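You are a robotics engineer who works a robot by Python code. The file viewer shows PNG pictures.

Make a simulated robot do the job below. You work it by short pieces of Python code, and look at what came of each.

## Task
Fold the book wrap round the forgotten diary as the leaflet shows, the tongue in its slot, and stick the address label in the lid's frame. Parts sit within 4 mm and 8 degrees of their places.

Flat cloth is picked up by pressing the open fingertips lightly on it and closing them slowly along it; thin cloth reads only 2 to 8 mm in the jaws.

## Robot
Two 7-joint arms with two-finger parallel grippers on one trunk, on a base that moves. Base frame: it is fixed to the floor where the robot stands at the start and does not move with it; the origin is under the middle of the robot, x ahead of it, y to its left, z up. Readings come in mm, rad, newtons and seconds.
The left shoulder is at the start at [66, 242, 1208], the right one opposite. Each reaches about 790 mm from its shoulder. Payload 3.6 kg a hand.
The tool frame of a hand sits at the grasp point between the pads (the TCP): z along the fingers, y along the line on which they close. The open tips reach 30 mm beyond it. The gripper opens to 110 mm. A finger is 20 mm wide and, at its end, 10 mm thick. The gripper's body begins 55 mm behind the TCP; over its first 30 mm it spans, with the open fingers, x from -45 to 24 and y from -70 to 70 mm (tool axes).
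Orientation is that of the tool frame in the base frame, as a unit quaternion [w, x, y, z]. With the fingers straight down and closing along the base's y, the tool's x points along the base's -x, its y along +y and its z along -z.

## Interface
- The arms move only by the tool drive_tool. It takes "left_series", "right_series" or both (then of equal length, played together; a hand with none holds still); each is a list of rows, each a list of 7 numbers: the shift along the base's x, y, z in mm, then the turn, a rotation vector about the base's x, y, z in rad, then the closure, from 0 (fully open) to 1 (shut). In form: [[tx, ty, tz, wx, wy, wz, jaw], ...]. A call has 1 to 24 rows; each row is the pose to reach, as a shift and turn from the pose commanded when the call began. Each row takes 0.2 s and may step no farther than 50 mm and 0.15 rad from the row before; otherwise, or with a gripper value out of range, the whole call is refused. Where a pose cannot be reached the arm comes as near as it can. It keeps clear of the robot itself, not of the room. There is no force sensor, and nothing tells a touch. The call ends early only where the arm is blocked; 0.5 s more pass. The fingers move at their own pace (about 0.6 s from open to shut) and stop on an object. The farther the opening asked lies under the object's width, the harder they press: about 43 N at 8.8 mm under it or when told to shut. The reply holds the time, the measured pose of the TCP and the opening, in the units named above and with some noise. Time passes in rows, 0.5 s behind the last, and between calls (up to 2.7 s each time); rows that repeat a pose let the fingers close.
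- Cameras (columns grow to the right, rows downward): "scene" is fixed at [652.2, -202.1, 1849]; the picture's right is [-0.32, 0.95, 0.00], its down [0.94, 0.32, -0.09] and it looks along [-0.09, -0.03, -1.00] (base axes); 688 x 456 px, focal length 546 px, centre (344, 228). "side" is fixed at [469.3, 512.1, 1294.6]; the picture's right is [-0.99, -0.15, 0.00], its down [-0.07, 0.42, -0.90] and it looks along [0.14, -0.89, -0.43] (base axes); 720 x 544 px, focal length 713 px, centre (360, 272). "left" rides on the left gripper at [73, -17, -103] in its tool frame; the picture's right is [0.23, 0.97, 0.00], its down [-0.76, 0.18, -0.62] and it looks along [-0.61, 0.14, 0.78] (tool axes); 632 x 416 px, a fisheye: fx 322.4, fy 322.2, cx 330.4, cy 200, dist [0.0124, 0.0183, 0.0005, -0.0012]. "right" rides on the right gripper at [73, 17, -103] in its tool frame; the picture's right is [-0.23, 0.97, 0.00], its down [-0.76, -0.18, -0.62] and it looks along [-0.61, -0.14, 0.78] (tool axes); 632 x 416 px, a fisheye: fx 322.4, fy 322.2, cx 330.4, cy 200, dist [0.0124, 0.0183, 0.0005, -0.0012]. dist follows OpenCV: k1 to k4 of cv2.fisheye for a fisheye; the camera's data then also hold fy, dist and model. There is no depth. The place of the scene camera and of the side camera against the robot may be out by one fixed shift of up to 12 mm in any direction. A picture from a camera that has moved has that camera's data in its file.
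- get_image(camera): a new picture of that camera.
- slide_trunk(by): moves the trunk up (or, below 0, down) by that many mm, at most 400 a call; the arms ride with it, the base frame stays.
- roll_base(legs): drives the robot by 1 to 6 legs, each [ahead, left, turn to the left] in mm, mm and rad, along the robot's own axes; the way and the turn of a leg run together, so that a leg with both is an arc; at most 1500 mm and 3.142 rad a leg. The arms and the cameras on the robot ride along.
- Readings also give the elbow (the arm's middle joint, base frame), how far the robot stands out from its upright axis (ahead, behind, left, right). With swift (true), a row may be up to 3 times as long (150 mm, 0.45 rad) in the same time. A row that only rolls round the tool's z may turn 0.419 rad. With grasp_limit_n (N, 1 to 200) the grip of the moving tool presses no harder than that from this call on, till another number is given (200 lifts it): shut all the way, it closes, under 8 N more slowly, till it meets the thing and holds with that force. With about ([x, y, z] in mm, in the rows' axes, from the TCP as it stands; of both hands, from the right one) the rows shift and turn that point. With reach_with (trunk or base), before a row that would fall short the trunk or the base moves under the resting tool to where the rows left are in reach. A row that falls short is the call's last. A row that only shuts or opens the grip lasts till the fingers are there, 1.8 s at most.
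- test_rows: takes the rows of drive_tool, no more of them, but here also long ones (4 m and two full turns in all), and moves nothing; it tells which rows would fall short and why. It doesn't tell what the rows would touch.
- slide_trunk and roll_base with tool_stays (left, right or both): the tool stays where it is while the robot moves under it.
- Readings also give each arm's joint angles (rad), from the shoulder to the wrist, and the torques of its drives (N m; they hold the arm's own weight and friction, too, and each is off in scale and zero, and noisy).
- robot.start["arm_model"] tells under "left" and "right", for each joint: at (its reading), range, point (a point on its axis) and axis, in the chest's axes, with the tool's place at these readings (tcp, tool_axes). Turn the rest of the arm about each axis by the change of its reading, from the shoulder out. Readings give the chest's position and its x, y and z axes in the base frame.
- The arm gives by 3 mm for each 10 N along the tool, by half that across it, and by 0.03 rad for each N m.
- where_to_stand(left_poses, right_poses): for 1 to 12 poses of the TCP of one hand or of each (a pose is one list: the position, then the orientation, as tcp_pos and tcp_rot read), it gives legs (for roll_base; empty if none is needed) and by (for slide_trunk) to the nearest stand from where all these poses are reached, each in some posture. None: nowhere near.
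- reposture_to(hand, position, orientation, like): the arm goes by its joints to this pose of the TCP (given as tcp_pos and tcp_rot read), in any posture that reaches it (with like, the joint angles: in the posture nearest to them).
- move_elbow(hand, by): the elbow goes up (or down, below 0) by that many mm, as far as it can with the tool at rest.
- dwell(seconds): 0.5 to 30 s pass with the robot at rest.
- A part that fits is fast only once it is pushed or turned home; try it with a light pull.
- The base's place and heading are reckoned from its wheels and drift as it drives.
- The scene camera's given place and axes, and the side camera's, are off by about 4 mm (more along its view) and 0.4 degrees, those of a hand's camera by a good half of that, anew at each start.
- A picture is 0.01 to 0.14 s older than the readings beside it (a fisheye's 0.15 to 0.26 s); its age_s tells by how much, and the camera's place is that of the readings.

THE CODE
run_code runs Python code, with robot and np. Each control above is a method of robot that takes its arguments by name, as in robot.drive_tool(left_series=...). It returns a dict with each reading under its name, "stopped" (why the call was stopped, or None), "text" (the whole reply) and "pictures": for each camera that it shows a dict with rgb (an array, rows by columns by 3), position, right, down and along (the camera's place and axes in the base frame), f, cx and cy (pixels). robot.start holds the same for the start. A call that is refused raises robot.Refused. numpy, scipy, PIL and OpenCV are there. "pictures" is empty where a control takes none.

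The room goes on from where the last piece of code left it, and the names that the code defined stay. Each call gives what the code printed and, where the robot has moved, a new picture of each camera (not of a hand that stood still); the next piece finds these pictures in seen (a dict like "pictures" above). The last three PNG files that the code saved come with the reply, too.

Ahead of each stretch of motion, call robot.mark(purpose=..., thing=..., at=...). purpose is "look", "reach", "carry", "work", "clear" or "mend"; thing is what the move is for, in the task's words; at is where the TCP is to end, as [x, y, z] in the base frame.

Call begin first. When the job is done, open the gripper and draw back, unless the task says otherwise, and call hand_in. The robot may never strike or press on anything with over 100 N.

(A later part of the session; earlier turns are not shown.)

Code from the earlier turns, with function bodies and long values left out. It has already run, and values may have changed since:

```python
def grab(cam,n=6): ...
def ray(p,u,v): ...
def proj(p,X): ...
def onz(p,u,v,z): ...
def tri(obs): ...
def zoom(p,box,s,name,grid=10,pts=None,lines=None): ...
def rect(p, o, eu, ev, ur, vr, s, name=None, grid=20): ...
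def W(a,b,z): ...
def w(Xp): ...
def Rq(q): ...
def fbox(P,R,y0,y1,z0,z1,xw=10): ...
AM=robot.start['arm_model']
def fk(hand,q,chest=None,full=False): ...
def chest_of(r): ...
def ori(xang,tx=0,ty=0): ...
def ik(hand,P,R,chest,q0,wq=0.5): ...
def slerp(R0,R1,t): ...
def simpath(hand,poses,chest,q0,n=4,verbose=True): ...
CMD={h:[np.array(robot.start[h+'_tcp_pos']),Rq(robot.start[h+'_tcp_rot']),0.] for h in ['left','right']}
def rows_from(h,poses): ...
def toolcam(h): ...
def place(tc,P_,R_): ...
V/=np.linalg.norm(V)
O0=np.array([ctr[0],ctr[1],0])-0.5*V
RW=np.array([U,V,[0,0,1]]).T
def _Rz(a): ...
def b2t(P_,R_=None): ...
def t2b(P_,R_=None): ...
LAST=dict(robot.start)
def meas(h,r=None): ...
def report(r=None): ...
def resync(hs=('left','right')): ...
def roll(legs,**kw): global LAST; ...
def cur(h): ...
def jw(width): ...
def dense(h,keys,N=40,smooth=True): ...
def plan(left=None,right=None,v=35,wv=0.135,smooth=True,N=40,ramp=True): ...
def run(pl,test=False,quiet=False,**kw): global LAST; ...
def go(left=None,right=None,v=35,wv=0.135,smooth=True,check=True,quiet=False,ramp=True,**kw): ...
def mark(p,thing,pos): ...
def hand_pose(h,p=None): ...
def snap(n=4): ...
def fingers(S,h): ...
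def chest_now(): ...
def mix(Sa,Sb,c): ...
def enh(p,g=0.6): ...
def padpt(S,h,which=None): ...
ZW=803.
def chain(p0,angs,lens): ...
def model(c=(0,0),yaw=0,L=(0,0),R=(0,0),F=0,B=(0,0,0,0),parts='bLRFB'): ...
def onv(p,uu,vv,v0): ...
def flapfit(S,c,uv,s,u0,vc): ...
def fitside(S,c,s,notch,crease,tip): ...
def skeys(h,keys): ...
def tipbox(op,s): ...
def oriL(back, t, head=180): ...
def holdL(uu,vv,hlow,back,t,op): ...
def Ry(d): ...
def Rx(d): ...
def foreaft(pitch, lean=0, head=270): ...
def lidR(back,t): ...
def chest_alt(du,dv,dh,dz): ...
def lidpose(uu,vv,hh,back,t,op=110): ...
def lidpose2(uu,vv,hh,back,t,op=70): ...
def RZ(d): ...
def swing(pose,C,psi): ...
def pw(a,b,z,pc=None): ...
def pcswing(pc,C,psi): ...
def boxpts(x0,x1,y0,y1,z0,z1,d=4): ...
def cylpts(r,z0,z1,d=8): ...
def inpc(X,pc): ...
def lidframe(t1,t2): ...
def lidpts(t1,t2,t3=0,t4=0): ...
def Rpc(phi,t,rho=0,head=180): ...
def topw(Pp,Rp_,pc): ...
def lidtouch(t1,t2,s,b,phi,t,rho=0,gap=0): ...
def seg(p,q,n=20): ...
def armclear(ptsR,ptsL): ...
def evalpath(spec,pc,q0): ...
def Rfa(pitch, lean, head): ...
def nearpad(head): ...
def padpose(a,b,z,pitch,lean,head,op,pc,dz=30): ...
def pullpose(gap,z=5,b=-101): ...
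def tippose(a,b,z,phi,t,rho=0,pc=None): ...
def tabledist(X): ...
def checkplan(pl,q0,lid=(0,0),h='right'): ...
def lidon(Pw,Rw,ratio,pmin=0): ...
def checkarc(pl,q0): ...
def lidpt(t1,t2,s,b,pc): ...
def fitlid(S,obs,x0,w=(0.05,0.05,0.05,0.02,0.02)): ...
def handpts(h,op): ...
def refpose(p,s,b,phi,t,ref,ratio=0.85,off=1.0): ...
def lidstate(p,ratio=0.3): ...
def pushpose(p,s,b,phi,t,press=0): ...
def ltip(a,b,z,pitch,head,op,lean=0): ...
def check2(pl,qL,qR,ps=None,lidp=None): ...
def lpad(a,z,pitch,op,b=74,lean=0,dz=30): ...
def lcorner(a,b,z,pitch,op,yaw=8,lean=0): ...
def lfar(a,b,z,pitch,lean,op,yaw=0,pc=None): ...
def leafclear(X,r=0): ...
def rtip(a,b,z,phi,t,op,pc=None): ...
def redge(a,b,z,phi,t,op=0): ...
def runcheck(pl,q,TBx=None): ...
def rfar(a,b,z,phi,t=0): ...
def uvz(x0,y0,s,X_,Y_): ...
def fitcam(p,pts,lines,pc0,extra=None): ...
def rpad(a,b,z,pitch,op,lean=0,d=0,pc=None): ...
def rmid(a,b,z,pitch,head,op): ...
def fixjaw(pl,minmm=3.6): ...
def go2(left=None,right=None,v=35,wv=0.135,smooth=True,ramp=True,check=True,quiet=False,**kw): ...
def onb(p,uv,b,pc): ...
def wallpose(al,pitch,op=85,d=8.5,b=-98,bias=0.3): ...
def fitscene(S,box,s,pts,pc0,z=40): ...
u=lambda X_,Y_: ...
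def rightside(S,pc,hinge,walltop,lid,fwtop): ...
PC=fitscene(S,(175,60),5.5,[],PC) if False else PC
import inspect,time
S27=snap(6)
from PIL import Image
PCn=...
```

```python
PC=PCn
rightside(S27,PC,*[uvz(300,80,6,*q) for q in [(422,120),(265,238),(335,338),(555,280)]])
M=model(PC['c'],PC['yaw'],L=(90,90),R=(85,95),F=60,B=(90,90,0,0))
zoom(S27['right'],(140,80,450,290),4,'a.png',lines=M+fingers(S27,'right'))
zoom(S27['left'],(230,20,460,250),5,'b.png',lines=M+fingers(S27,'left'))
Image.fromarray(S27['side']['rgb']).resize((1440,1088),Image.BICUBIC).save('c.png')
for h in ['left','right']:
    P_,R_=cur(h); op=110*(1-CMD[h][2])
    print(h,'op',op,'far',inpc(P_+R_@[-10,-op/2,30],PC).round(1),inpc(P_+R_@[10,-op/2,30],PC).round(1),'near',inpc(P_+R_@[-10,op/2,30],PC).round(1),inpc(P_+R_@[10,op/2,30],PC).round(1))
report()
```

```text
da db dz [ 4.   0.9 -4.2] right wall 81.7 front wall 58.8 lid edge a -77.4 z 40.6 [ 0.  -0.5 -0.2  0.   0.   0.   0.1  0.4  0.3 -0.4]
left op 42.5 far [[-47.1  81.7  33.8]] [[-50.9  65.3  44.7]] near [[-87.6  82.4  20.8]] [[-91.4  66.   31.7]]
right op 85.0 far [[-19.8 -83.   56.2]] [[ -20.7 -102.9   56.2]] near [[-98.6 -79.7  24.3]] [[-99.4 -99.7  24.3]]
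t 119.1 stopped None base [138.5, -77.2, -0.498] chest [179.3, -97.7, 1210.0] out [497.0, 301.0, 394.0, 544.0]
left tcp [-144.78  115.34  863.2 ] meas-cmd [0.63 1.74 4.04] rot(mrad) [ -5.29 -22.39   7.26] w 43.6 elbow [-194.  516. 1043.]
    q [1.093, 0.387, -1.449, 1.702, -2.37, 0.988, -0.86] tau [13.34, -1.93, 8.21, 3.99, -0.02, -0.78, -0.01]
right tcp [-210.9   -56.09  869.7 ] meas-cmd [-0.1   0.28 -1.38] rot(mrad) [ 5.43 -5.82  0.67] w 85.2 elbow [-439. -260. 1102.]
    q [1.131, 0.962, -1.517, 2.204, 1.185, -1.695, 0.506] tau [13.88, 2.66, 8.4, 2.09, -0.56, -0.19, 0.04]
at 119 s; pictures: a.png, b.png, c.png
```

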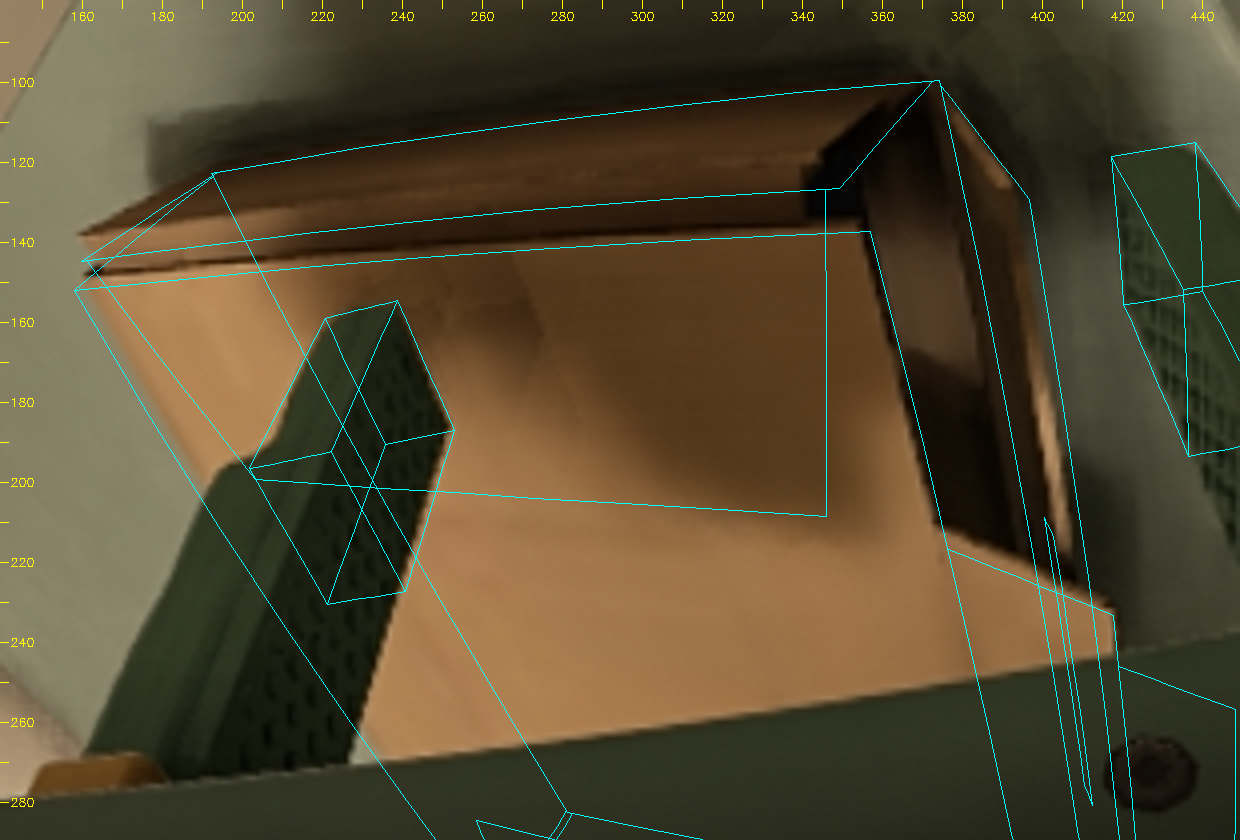

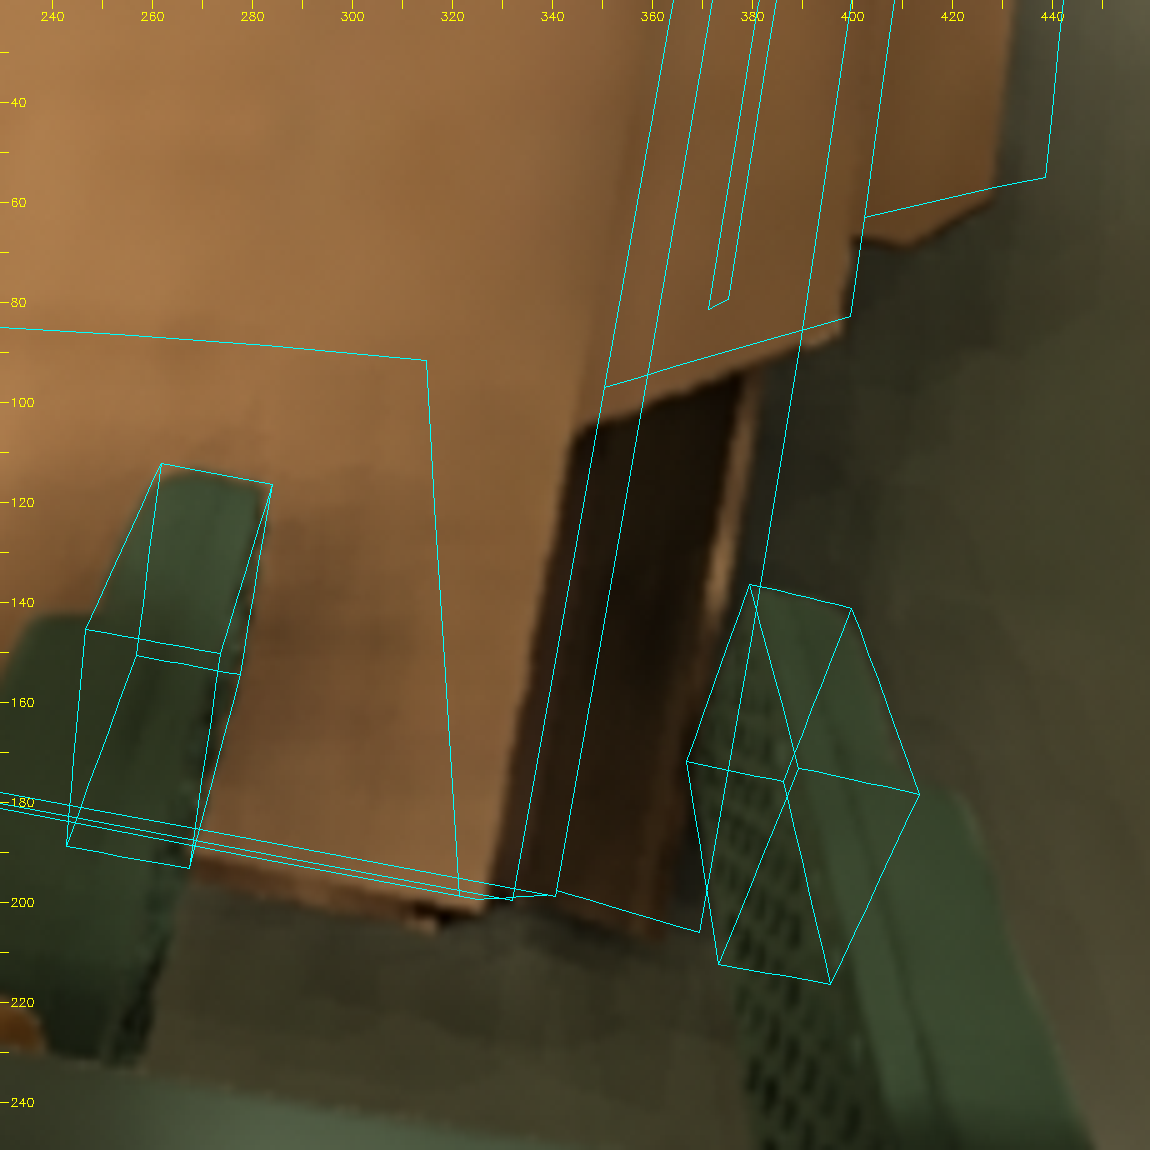

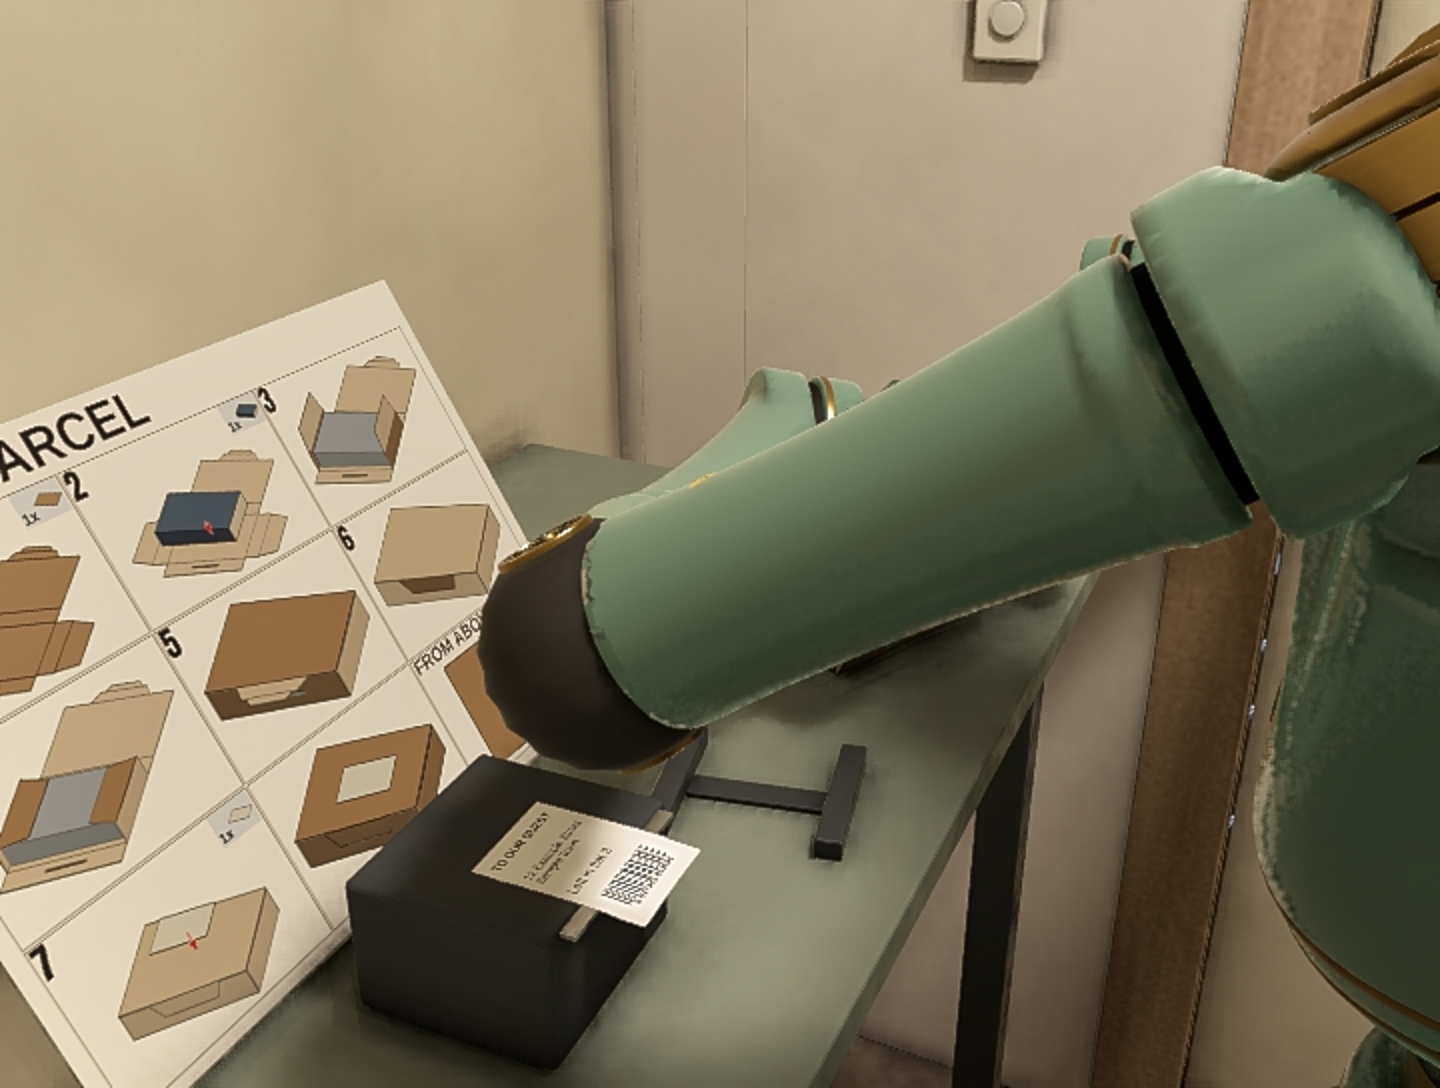

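```python
ch=chest_now()
def tr(h,poses):
    r=robot.test_rows(**{h+'_series':rows_from(h,[(*t2b(p[0],p[1]),p[2]) for p in poses])}); return r['text']
H=np.array([-77.,39.5])
def tipT(phi,th): 
    a=np.radians(phi); b=np.radians(phi+th); return H+21*np.array([-np.cos(a),-np.sin(a)])+16*np.array([-np.cos(b),-np.sin(b)])
sched=[(33,28,15),(27,60,24),(20,90,32),(10,120,46),(3,145,62)]
for lean in [0,-15,-30,-45]:
    ks=[rpad(-100,-90,70,20,85,lean),rpad(-110,0,60,15,85,lean)]+[rpad(tipT(p,t)[0],0,tipT(p,t)[1],pi,85,lean,5) for p,t,pi in sched]
    print(lean,tr('right',ks))
    o=simpath('right',[(k[0],k[1]) for k in ks],ch,LAST['right_joint angles'],verbose=False)
    for q,e,A in o[1:]: print('   ',round(e,1),q.round(2),'elbow',A[3].round(0),'wrist',A[5].round(0))
print(AM['right']['range']); print(ch)
```

```text
0 every row is in reach
    0.0 [ 1.28  0.67 -1.52  2.08  1.52 -1.88  0.63] elbow [-357. -209. 1103.] wrist [-227.   49. 1084.]
    0.0 [ 1.18  0.65 -1.54  1.97  1.36 -1.76  0.53] elbow [-364. -201. 1076.] wrist [-218.   45. 1034.]
    0.0 [ 1.15  0.66 -1.57  2.05  1.18 -1.81  0.64] elbow [-369. -202. 1071.] wrist [-244.   56. 1029.]
    0.0 [ 1.13  0.66 -1.6   2.11  1.04 -1.88  0.74] elbow [-372. -201. 1064.] wrist [-267.   66. 1023.]
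    0.0 [ 1.06  0.64 -1.67  2.18  0.78 -2.05  0.9 ] elbow [-380. -194. 1047.] wrist [-306.   82. 1004.]
    0.0 [ 0.97  0.6  -1.76  2.18  0.49 -2.24  1.04] elbow [-391. -182. 1022.] wrist [-345.   99.  969.]
-15 every row is in reach
    0.0 [ 1.19  0.86 -1.45  2.16  1.34 -1.48  0.34] elbow [-406. -245. 1102.] wrist [-247.   -4. 1077.]
    0.0 [ 1.1   0.82 -1.48  2.03  1.2  -1.35  0.26] elbow [-408. -235. 1078.] wrist [-238.   -7. 1027.]
    0.0 [ 1.05  0.83 -1.48  2.11  0.98 -1.38  0.36] elbow [-418. -236. 1070.] wrist [-263.    4. 1022.]
    0.0 [ 1.    0.84 -1.49  2.17  0.78 -1.43  0.44] elbow [-425. -236. 1062.] wrist [-285.   13. 1017.]
    0.0 [ 0.91  0.83 -1.52  2.25  0.44 -1.53  0.55] elbow [-440. -232. 1044.] wrist [-323.   29.  999.]
    0.0 [ 0.8   0.81 -1.6   2.25  0.04 -1.63  0.66] elbow [-455. -223. 1023.] wrist [-361.   45.  966.]
-30 every row is in reach
    0.0 [ 1.11  1.02 -1.43  2.15  1.26 -1.02  0.02] elbow [-452. -269. 1106.] wrist [-262.  -56. 1056.]
    0.0 [ 1.02  0.95 -1.45  2.02  1.16 -0.91 -0.06] elbow [-447. -257. 1083.] wrist [-253.  -57. 1006.]
    0.0 [ 0.94  0.97 -1.41  2.09  0.88 -0.91  0.05] elbow [-460. -258. 1074.] wrist [-275.  -47. 1002.]
    0.0 [ 0.86  0.98 -1.37  2.14  0.65 -0.93  0.13] elbow [-472. -258. 1065.] wrist [-294.  -39.  999.]
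    0.0 [ 0.7   0.98 -1.31  2.22  0.24 -0.97  0.25] elbow [-495. -253. 1047.] wrist [-329.  -25.  984.]
    0.0 [ 0.53  0.96 -1.29  2.23 -0.25 -1.    0.38] elbow [-520. -244. 1025.] wrist [-363.  -10.  956.]
-45 every row is in reach
    0.0 [ 0.98  1.11 -1.37  2.07  1.43 -0.61 -0.47] elbow [-486. -278. 1103.] wrist [-272. -101. 1022.]
    0.0 [ 0.92  1.02 -1.4   1.92  1.43 -0.52 -0.61] elbow [-475. -266. 1080.] wrist [-262. -101.  973.]
    0.0 [ 0.81  1.04 -1.31  1.98  1.1  -0.47 -0.48] elbow [-491. -265. 1071.] wrist [-280.  -94.  971.]
    0.0 [ 0.68  1.04 -1.19  2.03  0.83 -0.46 -0.39] elbow [-507. -263. 1059.] wrist [-295.  -87.  970.]
    0.0 [ 0.4   1.01 -0.95  2.1   0.41 -0.44 -0.31] elbow [-543. -251. 1032.] wrist [-324.  -75.  961.]
    0.0 [ 0.1   0.89 -0.7   2.12 -0.   -0.34 -0.37] elbow [-588. -221.  997.] wrist [-353.  -63.  940.]
[[-1.15192, 2.96706], [-0.40143, 2.56563], [-2.56563, 2.56563], [0.03491, 2.51327], [-2.86234, 2.86234], [-2.86234, 2.86234], [-3.00197, 3.00197]]
(array([-525.6 ,  248.92, 1210.  ]), array([[ 0.97,  0.21,  0.13],
       [-0.2 ,  0.98, -0.03],
       [-0.13,  0.  ,  0.99]]))
at 119 s; pictures: scene, side
```

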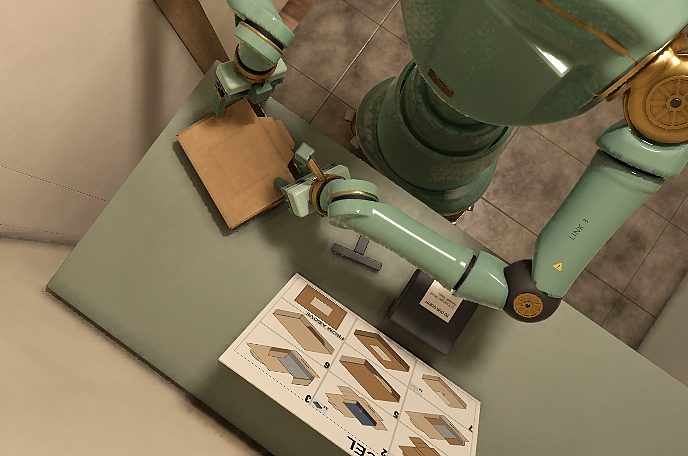

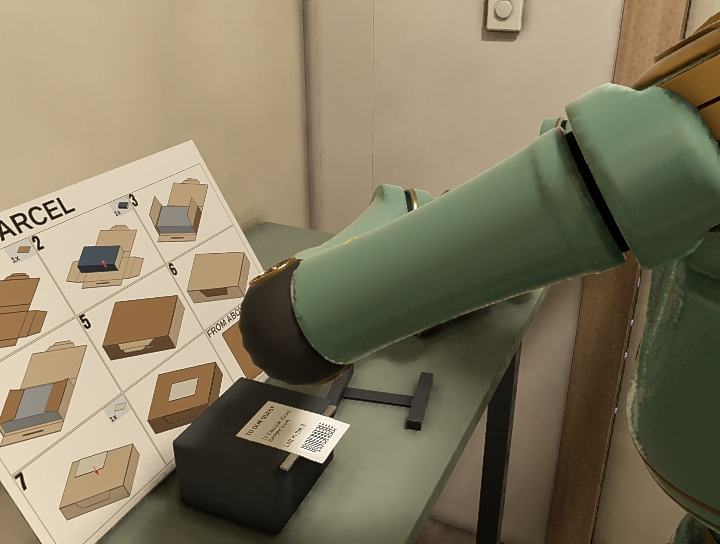

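```python
zoom(enh(S27['left'],0.6),(300,150,400,230),10,'a.png')
zoom(enh(S27['left'],0.7),(330,0,450,130),8,'b.png')
zoom(enh(S27['left'],0.7),(90,120,170,200),8,'c.png')
```

```text
at 119 s; pictures: a.png, b.png, c.png
```

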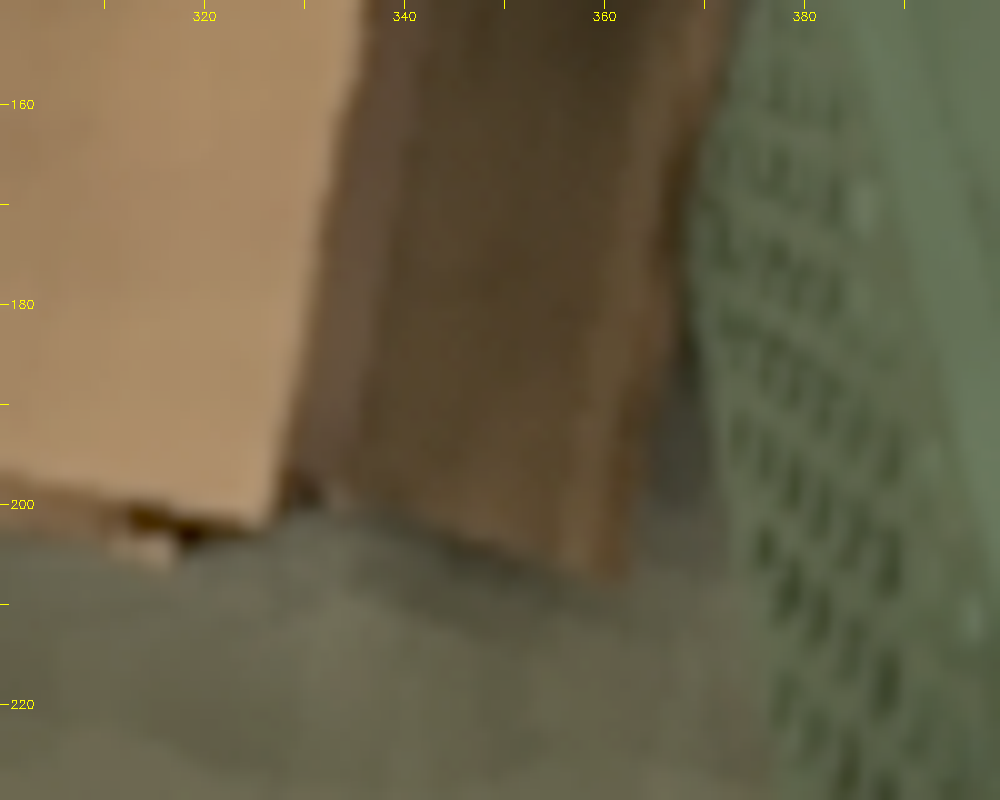

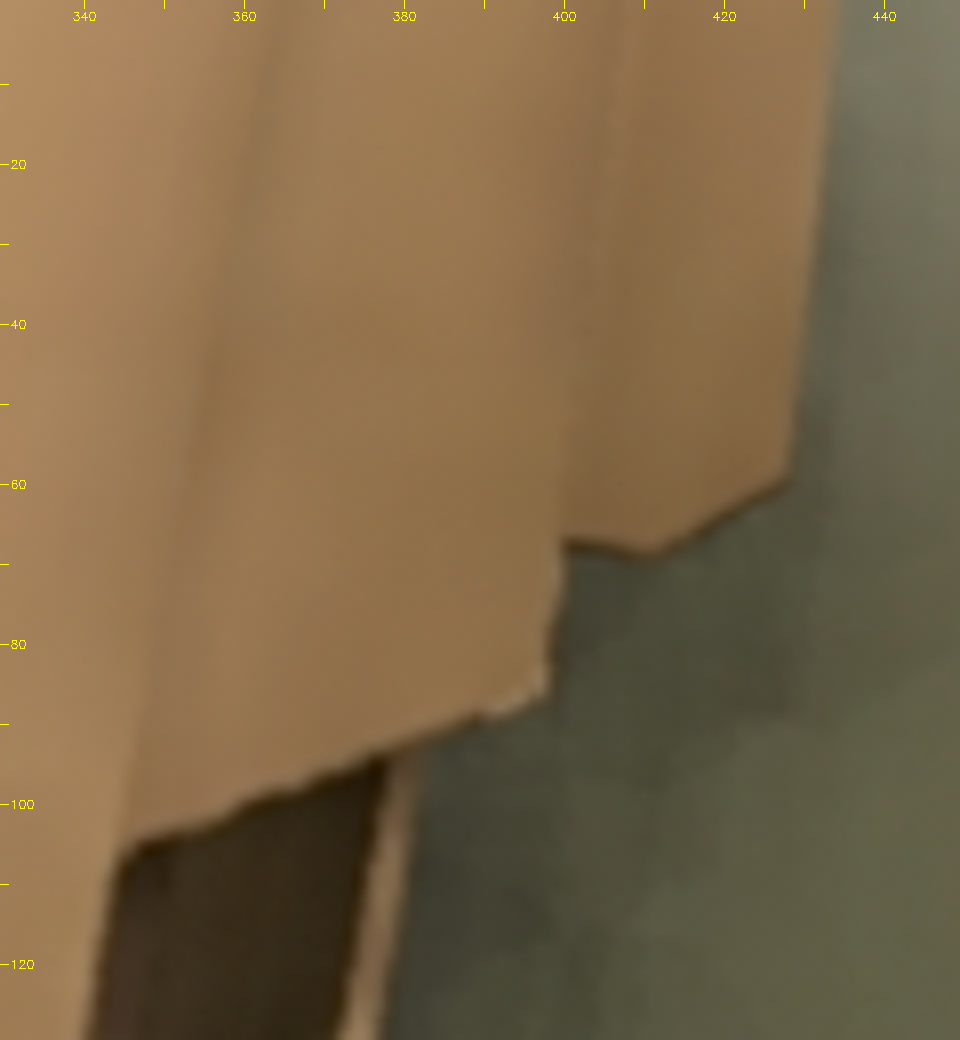

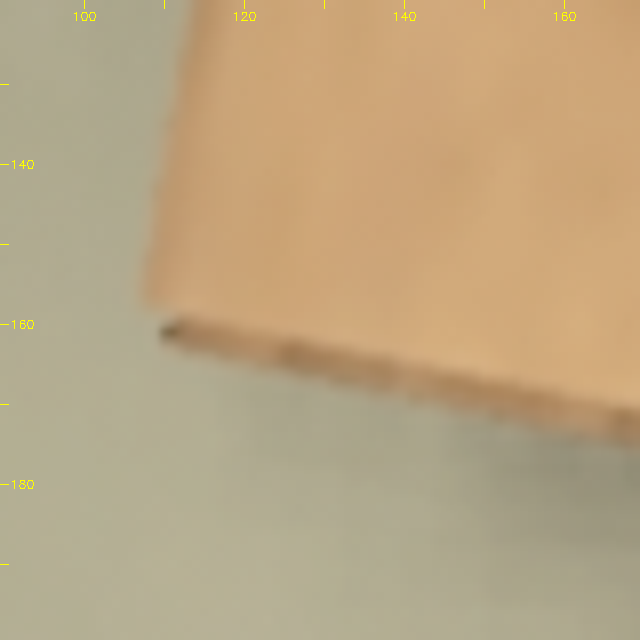

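```python
pL=S27['left']
U=dict(lidFL=uvz(300,150,10,272,525),lidRL=uvz(90,120,8,140,308),root=uvz(330,0,8,120,858),lipend=uvz(330,0,8,548,697),troot=uvz(330,0,8,562,543),tsh=uvz(330,0,8,655,557),ttip=uvz(330,0,8,788,485),fw=uvz(300,150,10,625,582),sw=uvz(300,150,10,175,568),hinge=uvz(300,150,10,345,508))
print('cam',inpc(pL['position'],PC).round(1))
pcL,dzL=fitcam(pL,[((-76,99.3,40.4),U['lidFL']),((74.4,99.3,40.4),U['lidRL']),((-76,52,40.4),U['root']),((-72.7,99.3,0.9),U['hinge'])],[],PC)
print(pcL,dzL)
for k,b in [('lidFL',99.3),('root',52),('lipend',42),('troot',32),('tsh',32),('ttip',25)]:
    print(k,'onb',(onb(pL,U[k],b,pcL)-[0,0,dzL]).round(1),'onz',(inpc(onz(pL,*U[k],ZW+40.4+dzL),pcL)[0]).round(1))
for k,z in [('fw',33),('fw',36),('sw',36.5)]: print(k,inpc(onz(pL,*U[k],ZW+z+dzL),pcL)[0].round(1))
P_,R_=pL['hp']; op=pL['wd']
print('true corners',[(inpc(P_+R_@v,pcL)[0]-[0,0,dzL]).round(1) for v in ([-10,-op/2,30],[-10,op/2,30],[10,op/2,30])])
zoom(S27['scene'],(245,105,305,175),14,'a.png',pts=np.array([pw(a,s*b,40.4) for a,b in [(-75.5,52),(-96.5,42),(-96.5,32),(-112.5,25)] for s in (1,-1)]))
print(inpc(S27['scene']['position'],PC))
```

```text
cam [[-102.6   92.1  180.4]]
da,db,dz,dyaw [ 3.17  1.78 -7.09 -0.64] res [-1.   1.3  1.1  0.1 -0.  -1.6  0.6  0.2 -0.2]
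{'c': array([-106.66,    0.31]), 'yaw': np.float64(-23.45009367770258)} -7.093509524712792
lidFL onb [-74.1  99.3  29.3] onz [-76.4  98.6  33.3]
root onb [-75.5  52.   37.3] onz [-76.2  52.8  33.3]
lipend onb [-99.9  42.   49.4] onz [-99.4  38.9  33.3]
troot onb [-99.2  32.   47.7] onz [-98.8  29.   33.3]
tsh onb [-104.5   32.    47.8] onz [-104.4   29.    33.3]
ttip onb [-111.5   25.    45.3] onz [-111.6   22.8   33.3]
fw [-92.4  98.4  25.9]
fw [-92.7  98.2  28.9]
sw [-71.3 101.8  29.4]
true corners [array([-50. ,  80.9,  45.9]), array([-91.2,  80.9,  31.6]), array([-95. ,  64.5,  42.4])]
[[ -52.4   286.84 1039.32]]
at 119 s; pictures: a.png
```

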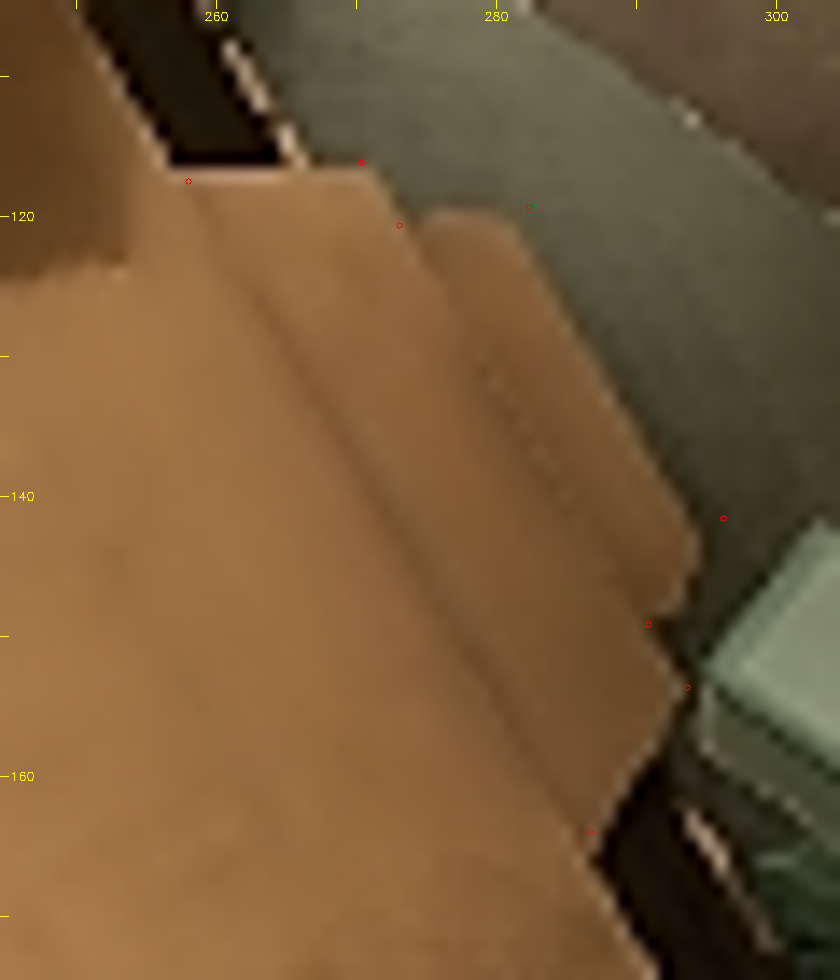

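```python
from scipy.spatial import cKDTree
PC=dict(c=PCn['c']+RZ(PCn['yaw'])[:2,:2]@[3,0.5],yaw=-23.0); print(PC)
def leftcloud(pose=None):
    P_,R_,j=pose or (*cur('left'),CMD['left'][2]); F,B=handpts('left',110*(1-j)); return cKDTree(P_+np.vstack([F,B])@R_.T)
TL=leftcloud()
fw=np.array([[-72.7-d*np.cos(np.radians(59)),b,d*np.sin(np.radians(59))] for d in np.linspace(0,38.7,14) for b in np.linspace(-99.3,99.3,70)])
TB=cKDTree(np.vstack([boxpts(-73,74.4,-104,102,-1,40.4,2.5),lidpts(90,90),fw]))
ks=[rmid(-66,-88,72,19,270,80),rmid(20,-10,72,5,270,10),rmid(85,66,56,-8,270,0),rmid(89,78,5,-9,270,0)]
pl=fixjaw(plan(right=ks,v=[30,42,42,26]))
q=runcheck(pl,np.array(LAST['right_joint angles']))
run(pl,test=True)
```

```text
{'c': array([-107.31,   -0.8 ]), 'yaw': -23.0}
Traceback (most recent call last):
  File "code125", line 4, in leftcloud
    P_,R_,j=pose or (*cur('left'),CMD['left'][2]); F,B=handpts('left',110*(1-j)); return cKDTree(P_+np.vstack([F,B])@R_.T)
                      ~~~^^^^^^^^
  File "code15", line 3, in cur
    def cur(h): return b2t(CMD[h][0],CMD[h][1])
                       ~~~^^^^^^^^^^^^^^^^^^^^^
  File "code14", line 6, in b2t
    p=_Rz(REG['a'])@w(P_)+REG['t']
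                    ~^^^^
  File "code6", line 7, in w
    def w(Xp): Xp=np.array(Xp,float); return np.array([(Xp-O0)@U,(Xp-O0)@V,Xp[2]])
                                                       ~~~~~~~^~
ValueError: matmul: Input operand 1 does not have enough dimensions (has 0, gufunc core with signature (n?,k),(k,m?)->(n?,m?) requires 1)
at 119 s; pictures: none, as the robot has not moved
```

```python
UVs=U; U=RW[:,0].copy(); print(U,V,RW, O0)
import dis,builtins
names=set()
def gl(c):
    for i in dis.get_instructions(c):
        if i.opname=='LOAD_GLOBAL': names.add(i.argval)
    for k_ in c.co_consts:
        if hasattr(k_,'co_code'): gl(k_)
for fn in [b2t,t2b,w,W,meas,report,resync,roll,cur,jw,dense,plan,run,go,go2,fixjaw,mark,snap,fingers,padpt,hand_pose,model,pw,padpose,ori,chain,inpc,topw,Rpc,Rfa,RZ,rtip,redge,rfar,rpad,rmid,lfar,handpts,boxpts,lidpts,runcheck,fitcam,fitscene,rightside,onb,zoom,chest_now,ik,simpath,fk,proj,ray,onz,tri,grab,toolcam,place,rows_from,slerp,enh,rect,fbox,Rq,chest_of,mix]: gl(fn.__code__)
print([(n,type(globals().get(n)).__name__) for n in sorted(names) if not hasattr(builtins,n) and not inspect.isfunction(globals().get(n))])
print(cur('left')[0])
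```

```text
[ 0.96 -0.28  0.  ] [0.28 0.96 0.  ] [[ 0.96  0.28  0.  ]
 [-0.28  0.96  0.  ]
 [ 0.    0.    1.  ]] [ 610.13 -487.14    0.  ]
[('AM', 'dict'), ('CMD', 'dict'), ('DIM', 'dict'), ('FIXW', 'dict'), ('HIST', 'list'), ('Image', 'module'), ('LAST', 'dict'), ('O0', 'ndarray'), ('OFF', 'ndarray'), ('PC', 'dict'), ('PchipInterpolator', 'type'), ('REG', 'dict'), ('RW', 'ndarray'), ('Rot', 'type'), ('S0', 'dict'), ('TB', 'cKDTree'), ('TC', 'dict'), ('TL', 'cKDTree'), ('U', 'ndarray'), ('V', 'ndarray'), ('ZW', 'float'), ('ch', 'tuple'), ('cv2', 'module'), ('np', 'module'), ('robot', 'Robot')]
[-145.42  113.6   859.16]
at 119 s; pictures: none, as the robot has not moved
```

```python
TL=leftcloud()
fwp=np.array([[-72.7-d*np.cos(np.radians(59)),b,d*np.sin(np.radians(59))] for d in np.linspace(0,38.7,14) for b in np.linspace(-99.3,99.3,70)])
TB=cKDTree(np.vstack([boxpts(-73,74.4,-104,102,-1,40.4,2.5),lidpts(90,90),fwp]))
ks=[rmid(-66,-88,72,19,270,80),rmid(20,-10,72,5,270,10),rmid(85,66,56,-8,270,0),rmid(89,78,5,-9,270,0)]
pl=fixjaw(plan(right=ks,v=[30,42,42,26]))
q=runcheck(pl,np.array(LAST['right_joint angles']))
run(pl,test=True)
```

```text
op 85 [-63. -92.  55.] f-box 12.0 b-box 84 table 37 111 L 113 0.0 [ 1.17  0.97 -1.5   2.22  1.27 -1.73  0.49] [-436. -263. 1108.] [-273.  -28. 1063.]
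op 67 [-61. -82.  72.] f-box 28.5 b-box 103 table 61 135 L 105 0.0 [ 1.24  0.94 -1.48  2.18  1.45 -1.76  0.43] [-422. -260. 1119.] [-253.  -28. 1086.]
op 44 [-31. -56.  72.] f-box 25.4 b-box 102 table 67 142 L 79 0.0 [ 1.29  0.82 -1.46  1.99  1.59 -1.77  0.35] [-388. -240. 1117.] [-199.  -22. 1091.]
op 26 [ -1. -30.  72.] f-box 28.6 b-box 106 table 70 147 L 53 0.0 [ 1.32  0.7  -1.44  1.78  1.68 -1.78  0.26] [-357. -215. 1116.] [-149.  -16. 1093.]
op 9 [27. -3. 72.] f-box 30.4 b-box 112 table 72 153 L 45 0.0 [ 1.35  0.56 -1.41  1.53  1.78 -1.81  0.15] [-326. -183. 1116.] [ -97.   -8. 1094.]
op 9 [54. 27. 68.] f-box 28.0 b-box 113 table 69 154 L 39 0.0 [ 1.37  0.39 -1.39  1.23  1.85 -1.84  0.03] [-297. -141. 1116.] [ -46.    2. 1091.]
op 0 [79. 56. 61.] f-box 21.2 b-box 106 table 61 141 L 51 0.0 [ 1.39  0.17 -1.35  0.8   1.9  -1.87 -0.17] [-268.  -76. 1120.] [   5.   13. 1083.]
op 0 [88. 73. 43.] f-box 5.2 b-box 89 table 42 118 L 60 1.6 [ 1.43 -0.13 -1.39  0.2   1.93 -1.78 -0.51] [-252.   14. 1133.] [  29.   19. 1064.]
op 0 [89. 77. 18.] f-box 5.2 b-box 65 table 17 92 L 58 9.7 [ 1.39 -0.13 -1.38  0.19  1.88 -1.7  -0.54] [-255.   16. 1121.] [  23.   22. 1041.]
op 0 [89. 78.  5.] f-box 5.2 b-box 52 table 5 79 L 58 13.1 [ 1.37 -0.13 -1.34  0.19  1.82 -1.67 -0.56] [-257.   16. 1115.] [  19.   22. 1029.]
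test 10 rows: right hand would fall short: row 9, 10 (row 9: the arm is stretched; short by 25.0 mm and 0.0 rad; the last pose is in reach with the trunk moved by -150.0 mm; with reach_with the robot looks for a place from which the rows are in reach)
at 119 s; pictures: scene, side
```

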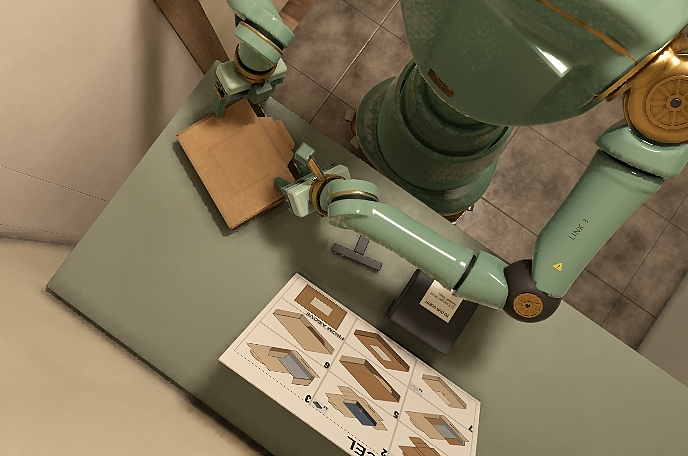

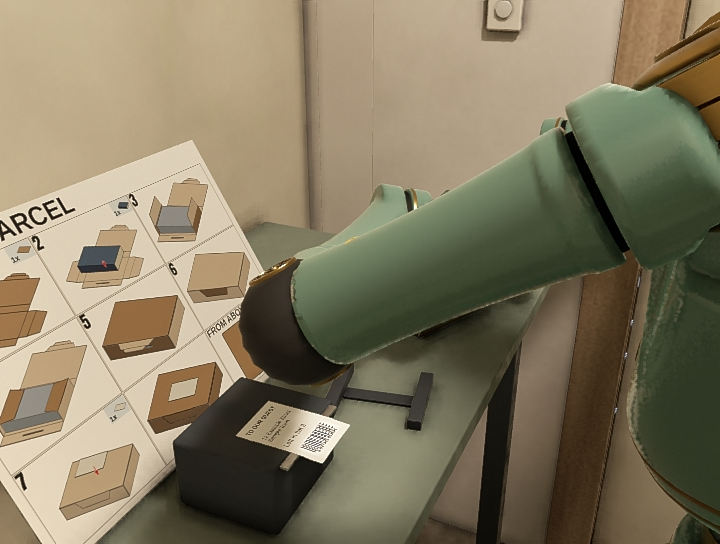

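```python
def rlean(a,b,z,pitch,lean,op,pc=None):
    R_=Rfa(pitch,lean,270); return (*topw(np.array([a,b,z])-R_@[0,0,30],R_,pc or PC),jw(op))
ks=[rlean(-66,-88,72,19,-2,80),rlean(20,-10,74,5,-15,10),rlean(85,64,60,-8,-27,0),rlean(89,74,9,-9,-28,0)]
pl=fixjaw(plan(right=ks,v=[30,42,42,26]))
q=runcheck(pl,np.array(LAST['right_joint angles']))
run(pl,test=True)
```

```text
op 85 [-64. -91.  55.] f-box 12.3 b-box 84 table 37 112 L 115 0.0 [ 1.17  0.98 -1.5   2.22  1.26 -1.71  0.48] [-438. -264. 1109.] [-274.  -30. 1063.]
op 70 [-63. -84.  72.] f-box 28.3 b-box 107 table 60 137 L 114 0.0 [ 1.21  1.   -1.45  2.21  1.39 -1.65  0.36] [-439. -269. 1120.] [-263.  -42. 1085.]
op 46 [-34. -58.  73.] f-box 24.6 b-box 104 table 66 138 L 97 0.0 [ 1.23  0.93 -1.4   2.04  1.52 -1.56  0.2 ] [-418. -258. 1117.] [-216.  -52. 1089.]
op 27 [ -3. -31.  74.] f-box 27.9 b-box 101 table 69 142 L 78 0.0 [ 1.24  0.83 -1.36  1.84  1.63 -1.52  0.06] [-392. -240. 1111.] [-169.  -58. 1090.]
op 9 [27. -3. 74.] f-box 29.8 b-box 104 table 71 145 L 67 0.0 [ 1.25  0.71 -1.31  1.61  1.76 -1.51 -0.1 ] [-366. -218. 1105.] [-121.  -64. 1088.]
op 9 [55. 27. 71.] f-box 27.0 b-box 102 table 68 143 L 72 0.0 [ 1.26  0.58 -1.27  1.35  1.87 -1.51 -0.24] [-337. -187. 1099.] [ -74.  -68. 1081.]
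op 0 [81. 57. 64.] f-box 19.9 b-box 91 table 60 125 L 73 0.0 [ 1.27  0.41 -1.21  1.02  1.99 -1.54 -0.41] [-308. -145. 1094.] [ -29.  -72. 1066.]
op 0 [87. 69. 47.] f-box 4.6 b-box 73 table 42 102 L 73 0.0 [ 1.26  0.31 -1.17  0.82  2.03 -1.55 -0.53] [-296. -118. 1088.] [ -13.  -75. 1043.]
op 0 [89. 73. 22.] f-box 4.6 b-box 48 table 17 75 L 71 0.0 [ 1.24  0.25 -1.16  0.68  2.02 -1.52 -0.63] [-291.  -99. 1081.] [  -9.  -74. 1017.]
op 0 [89. 74.  9.] f-box 4.5 b-box 35 table 4 62 L 74 0.0 [ 1.23  0.21 -1.15  0.61  2.02 -1.5  -0.69] [-288.  -89. 1078.] [  -9.  -74. 1004.]
test 10 rows: every row is in reach
at 119 s; pictures: scene, side
```

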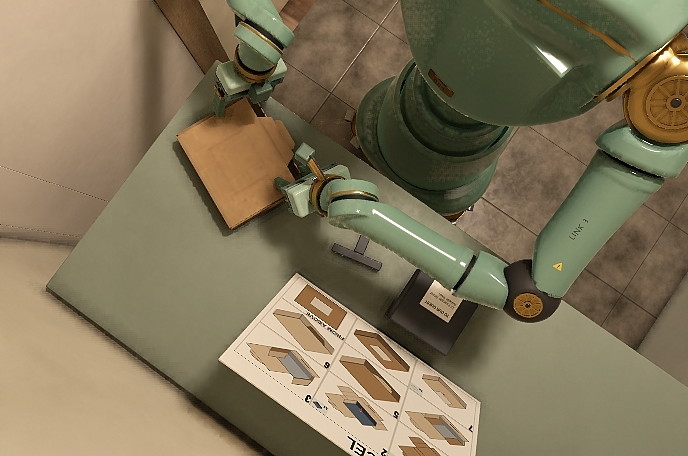

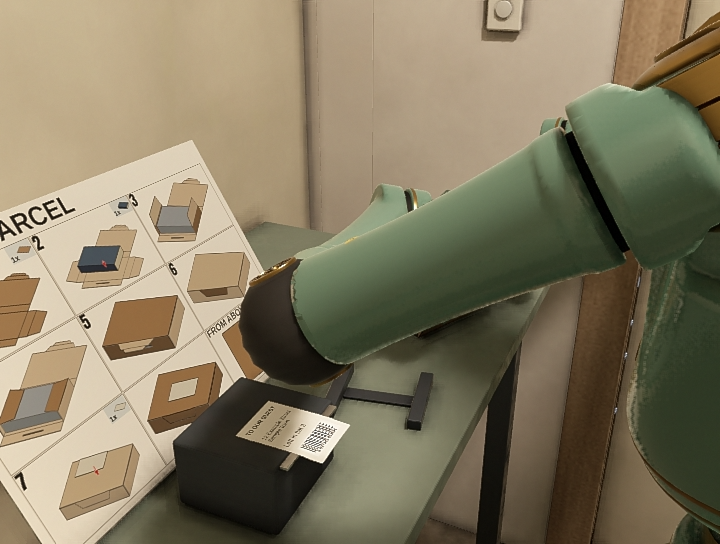

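```python
ks=[rlean(-66,-88,72,19,-2,80),rlean(20,-10,76,5,-17,12),rlean(90,64,62,-8,-31,0),rlean(94,76,10,-9,-33,0)]
pl=fixjaw(plan(right=ks,v=[30,42,42,26]))
if run(pl,test=True):
    mark('reach','book wrap back wall (stop against sliding)',ks[-1][0]); run(pl)
    S28=snap(4)
    zoom(S28['scene'],(150,85,300,250),6,'a.png',lines=model(PCn['c'],PCn['yaw'],L=(90,90),R=(85,95),F=60,B=(90,90,0,0),parts='B'))
    zoom(enh(S28['right'],0.7),(150,0,480,280),3.5,'b.png',lines=model(PC['c'],PC['yaw'],B=(90,90,0,0),parts='B')+fingers(S28,'right'))
    zoom(mix(S27,S28,'left'),(230,20,460,250),4,'c.png')
```

```text
test 11 rows: every row is in reach
NOTE ["right joints allow a turn about the tool's z of: [3.84, -2.269]"]
t 121.9 stopped None base [138.5, -77.2, -0.498] chest [179.3, -97.6, 1210.0] out [676.0, 301.0, 394.0, 356.0]
left tcp [-144.84  115.53  863.4 ] meas-cmd [0.58 1.93 4.24] rot(mrad) [ -3.81 -21.22   6.85] w 43.6 elbow [-194.  516. 1043.]
    q [1.093, 0.387, -1.447, 1.702, -2.37, 0.988, -0.862] tau [13.01, -1.8, 7.7, 3.4, -0.11, -0.63, -0.02]
right tcp [  6.56  16.76 837.3 ] meas-cmd [ 0.41  0.91 -0.55] rot(mrad) [ 4.95  2.01 -1.33] w 0.0 elbow [-291.  -92. 1073.]
    q [1.213, 0.22, -1.127, 0.572, 2.082, -1.466, -0.773] tau [25.67, 0.29, 5.57, 2.01, 0.78, 0.15, 0.06]
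at 122 s; pictures: scene, right, side, a.png, b.png, c.png
```

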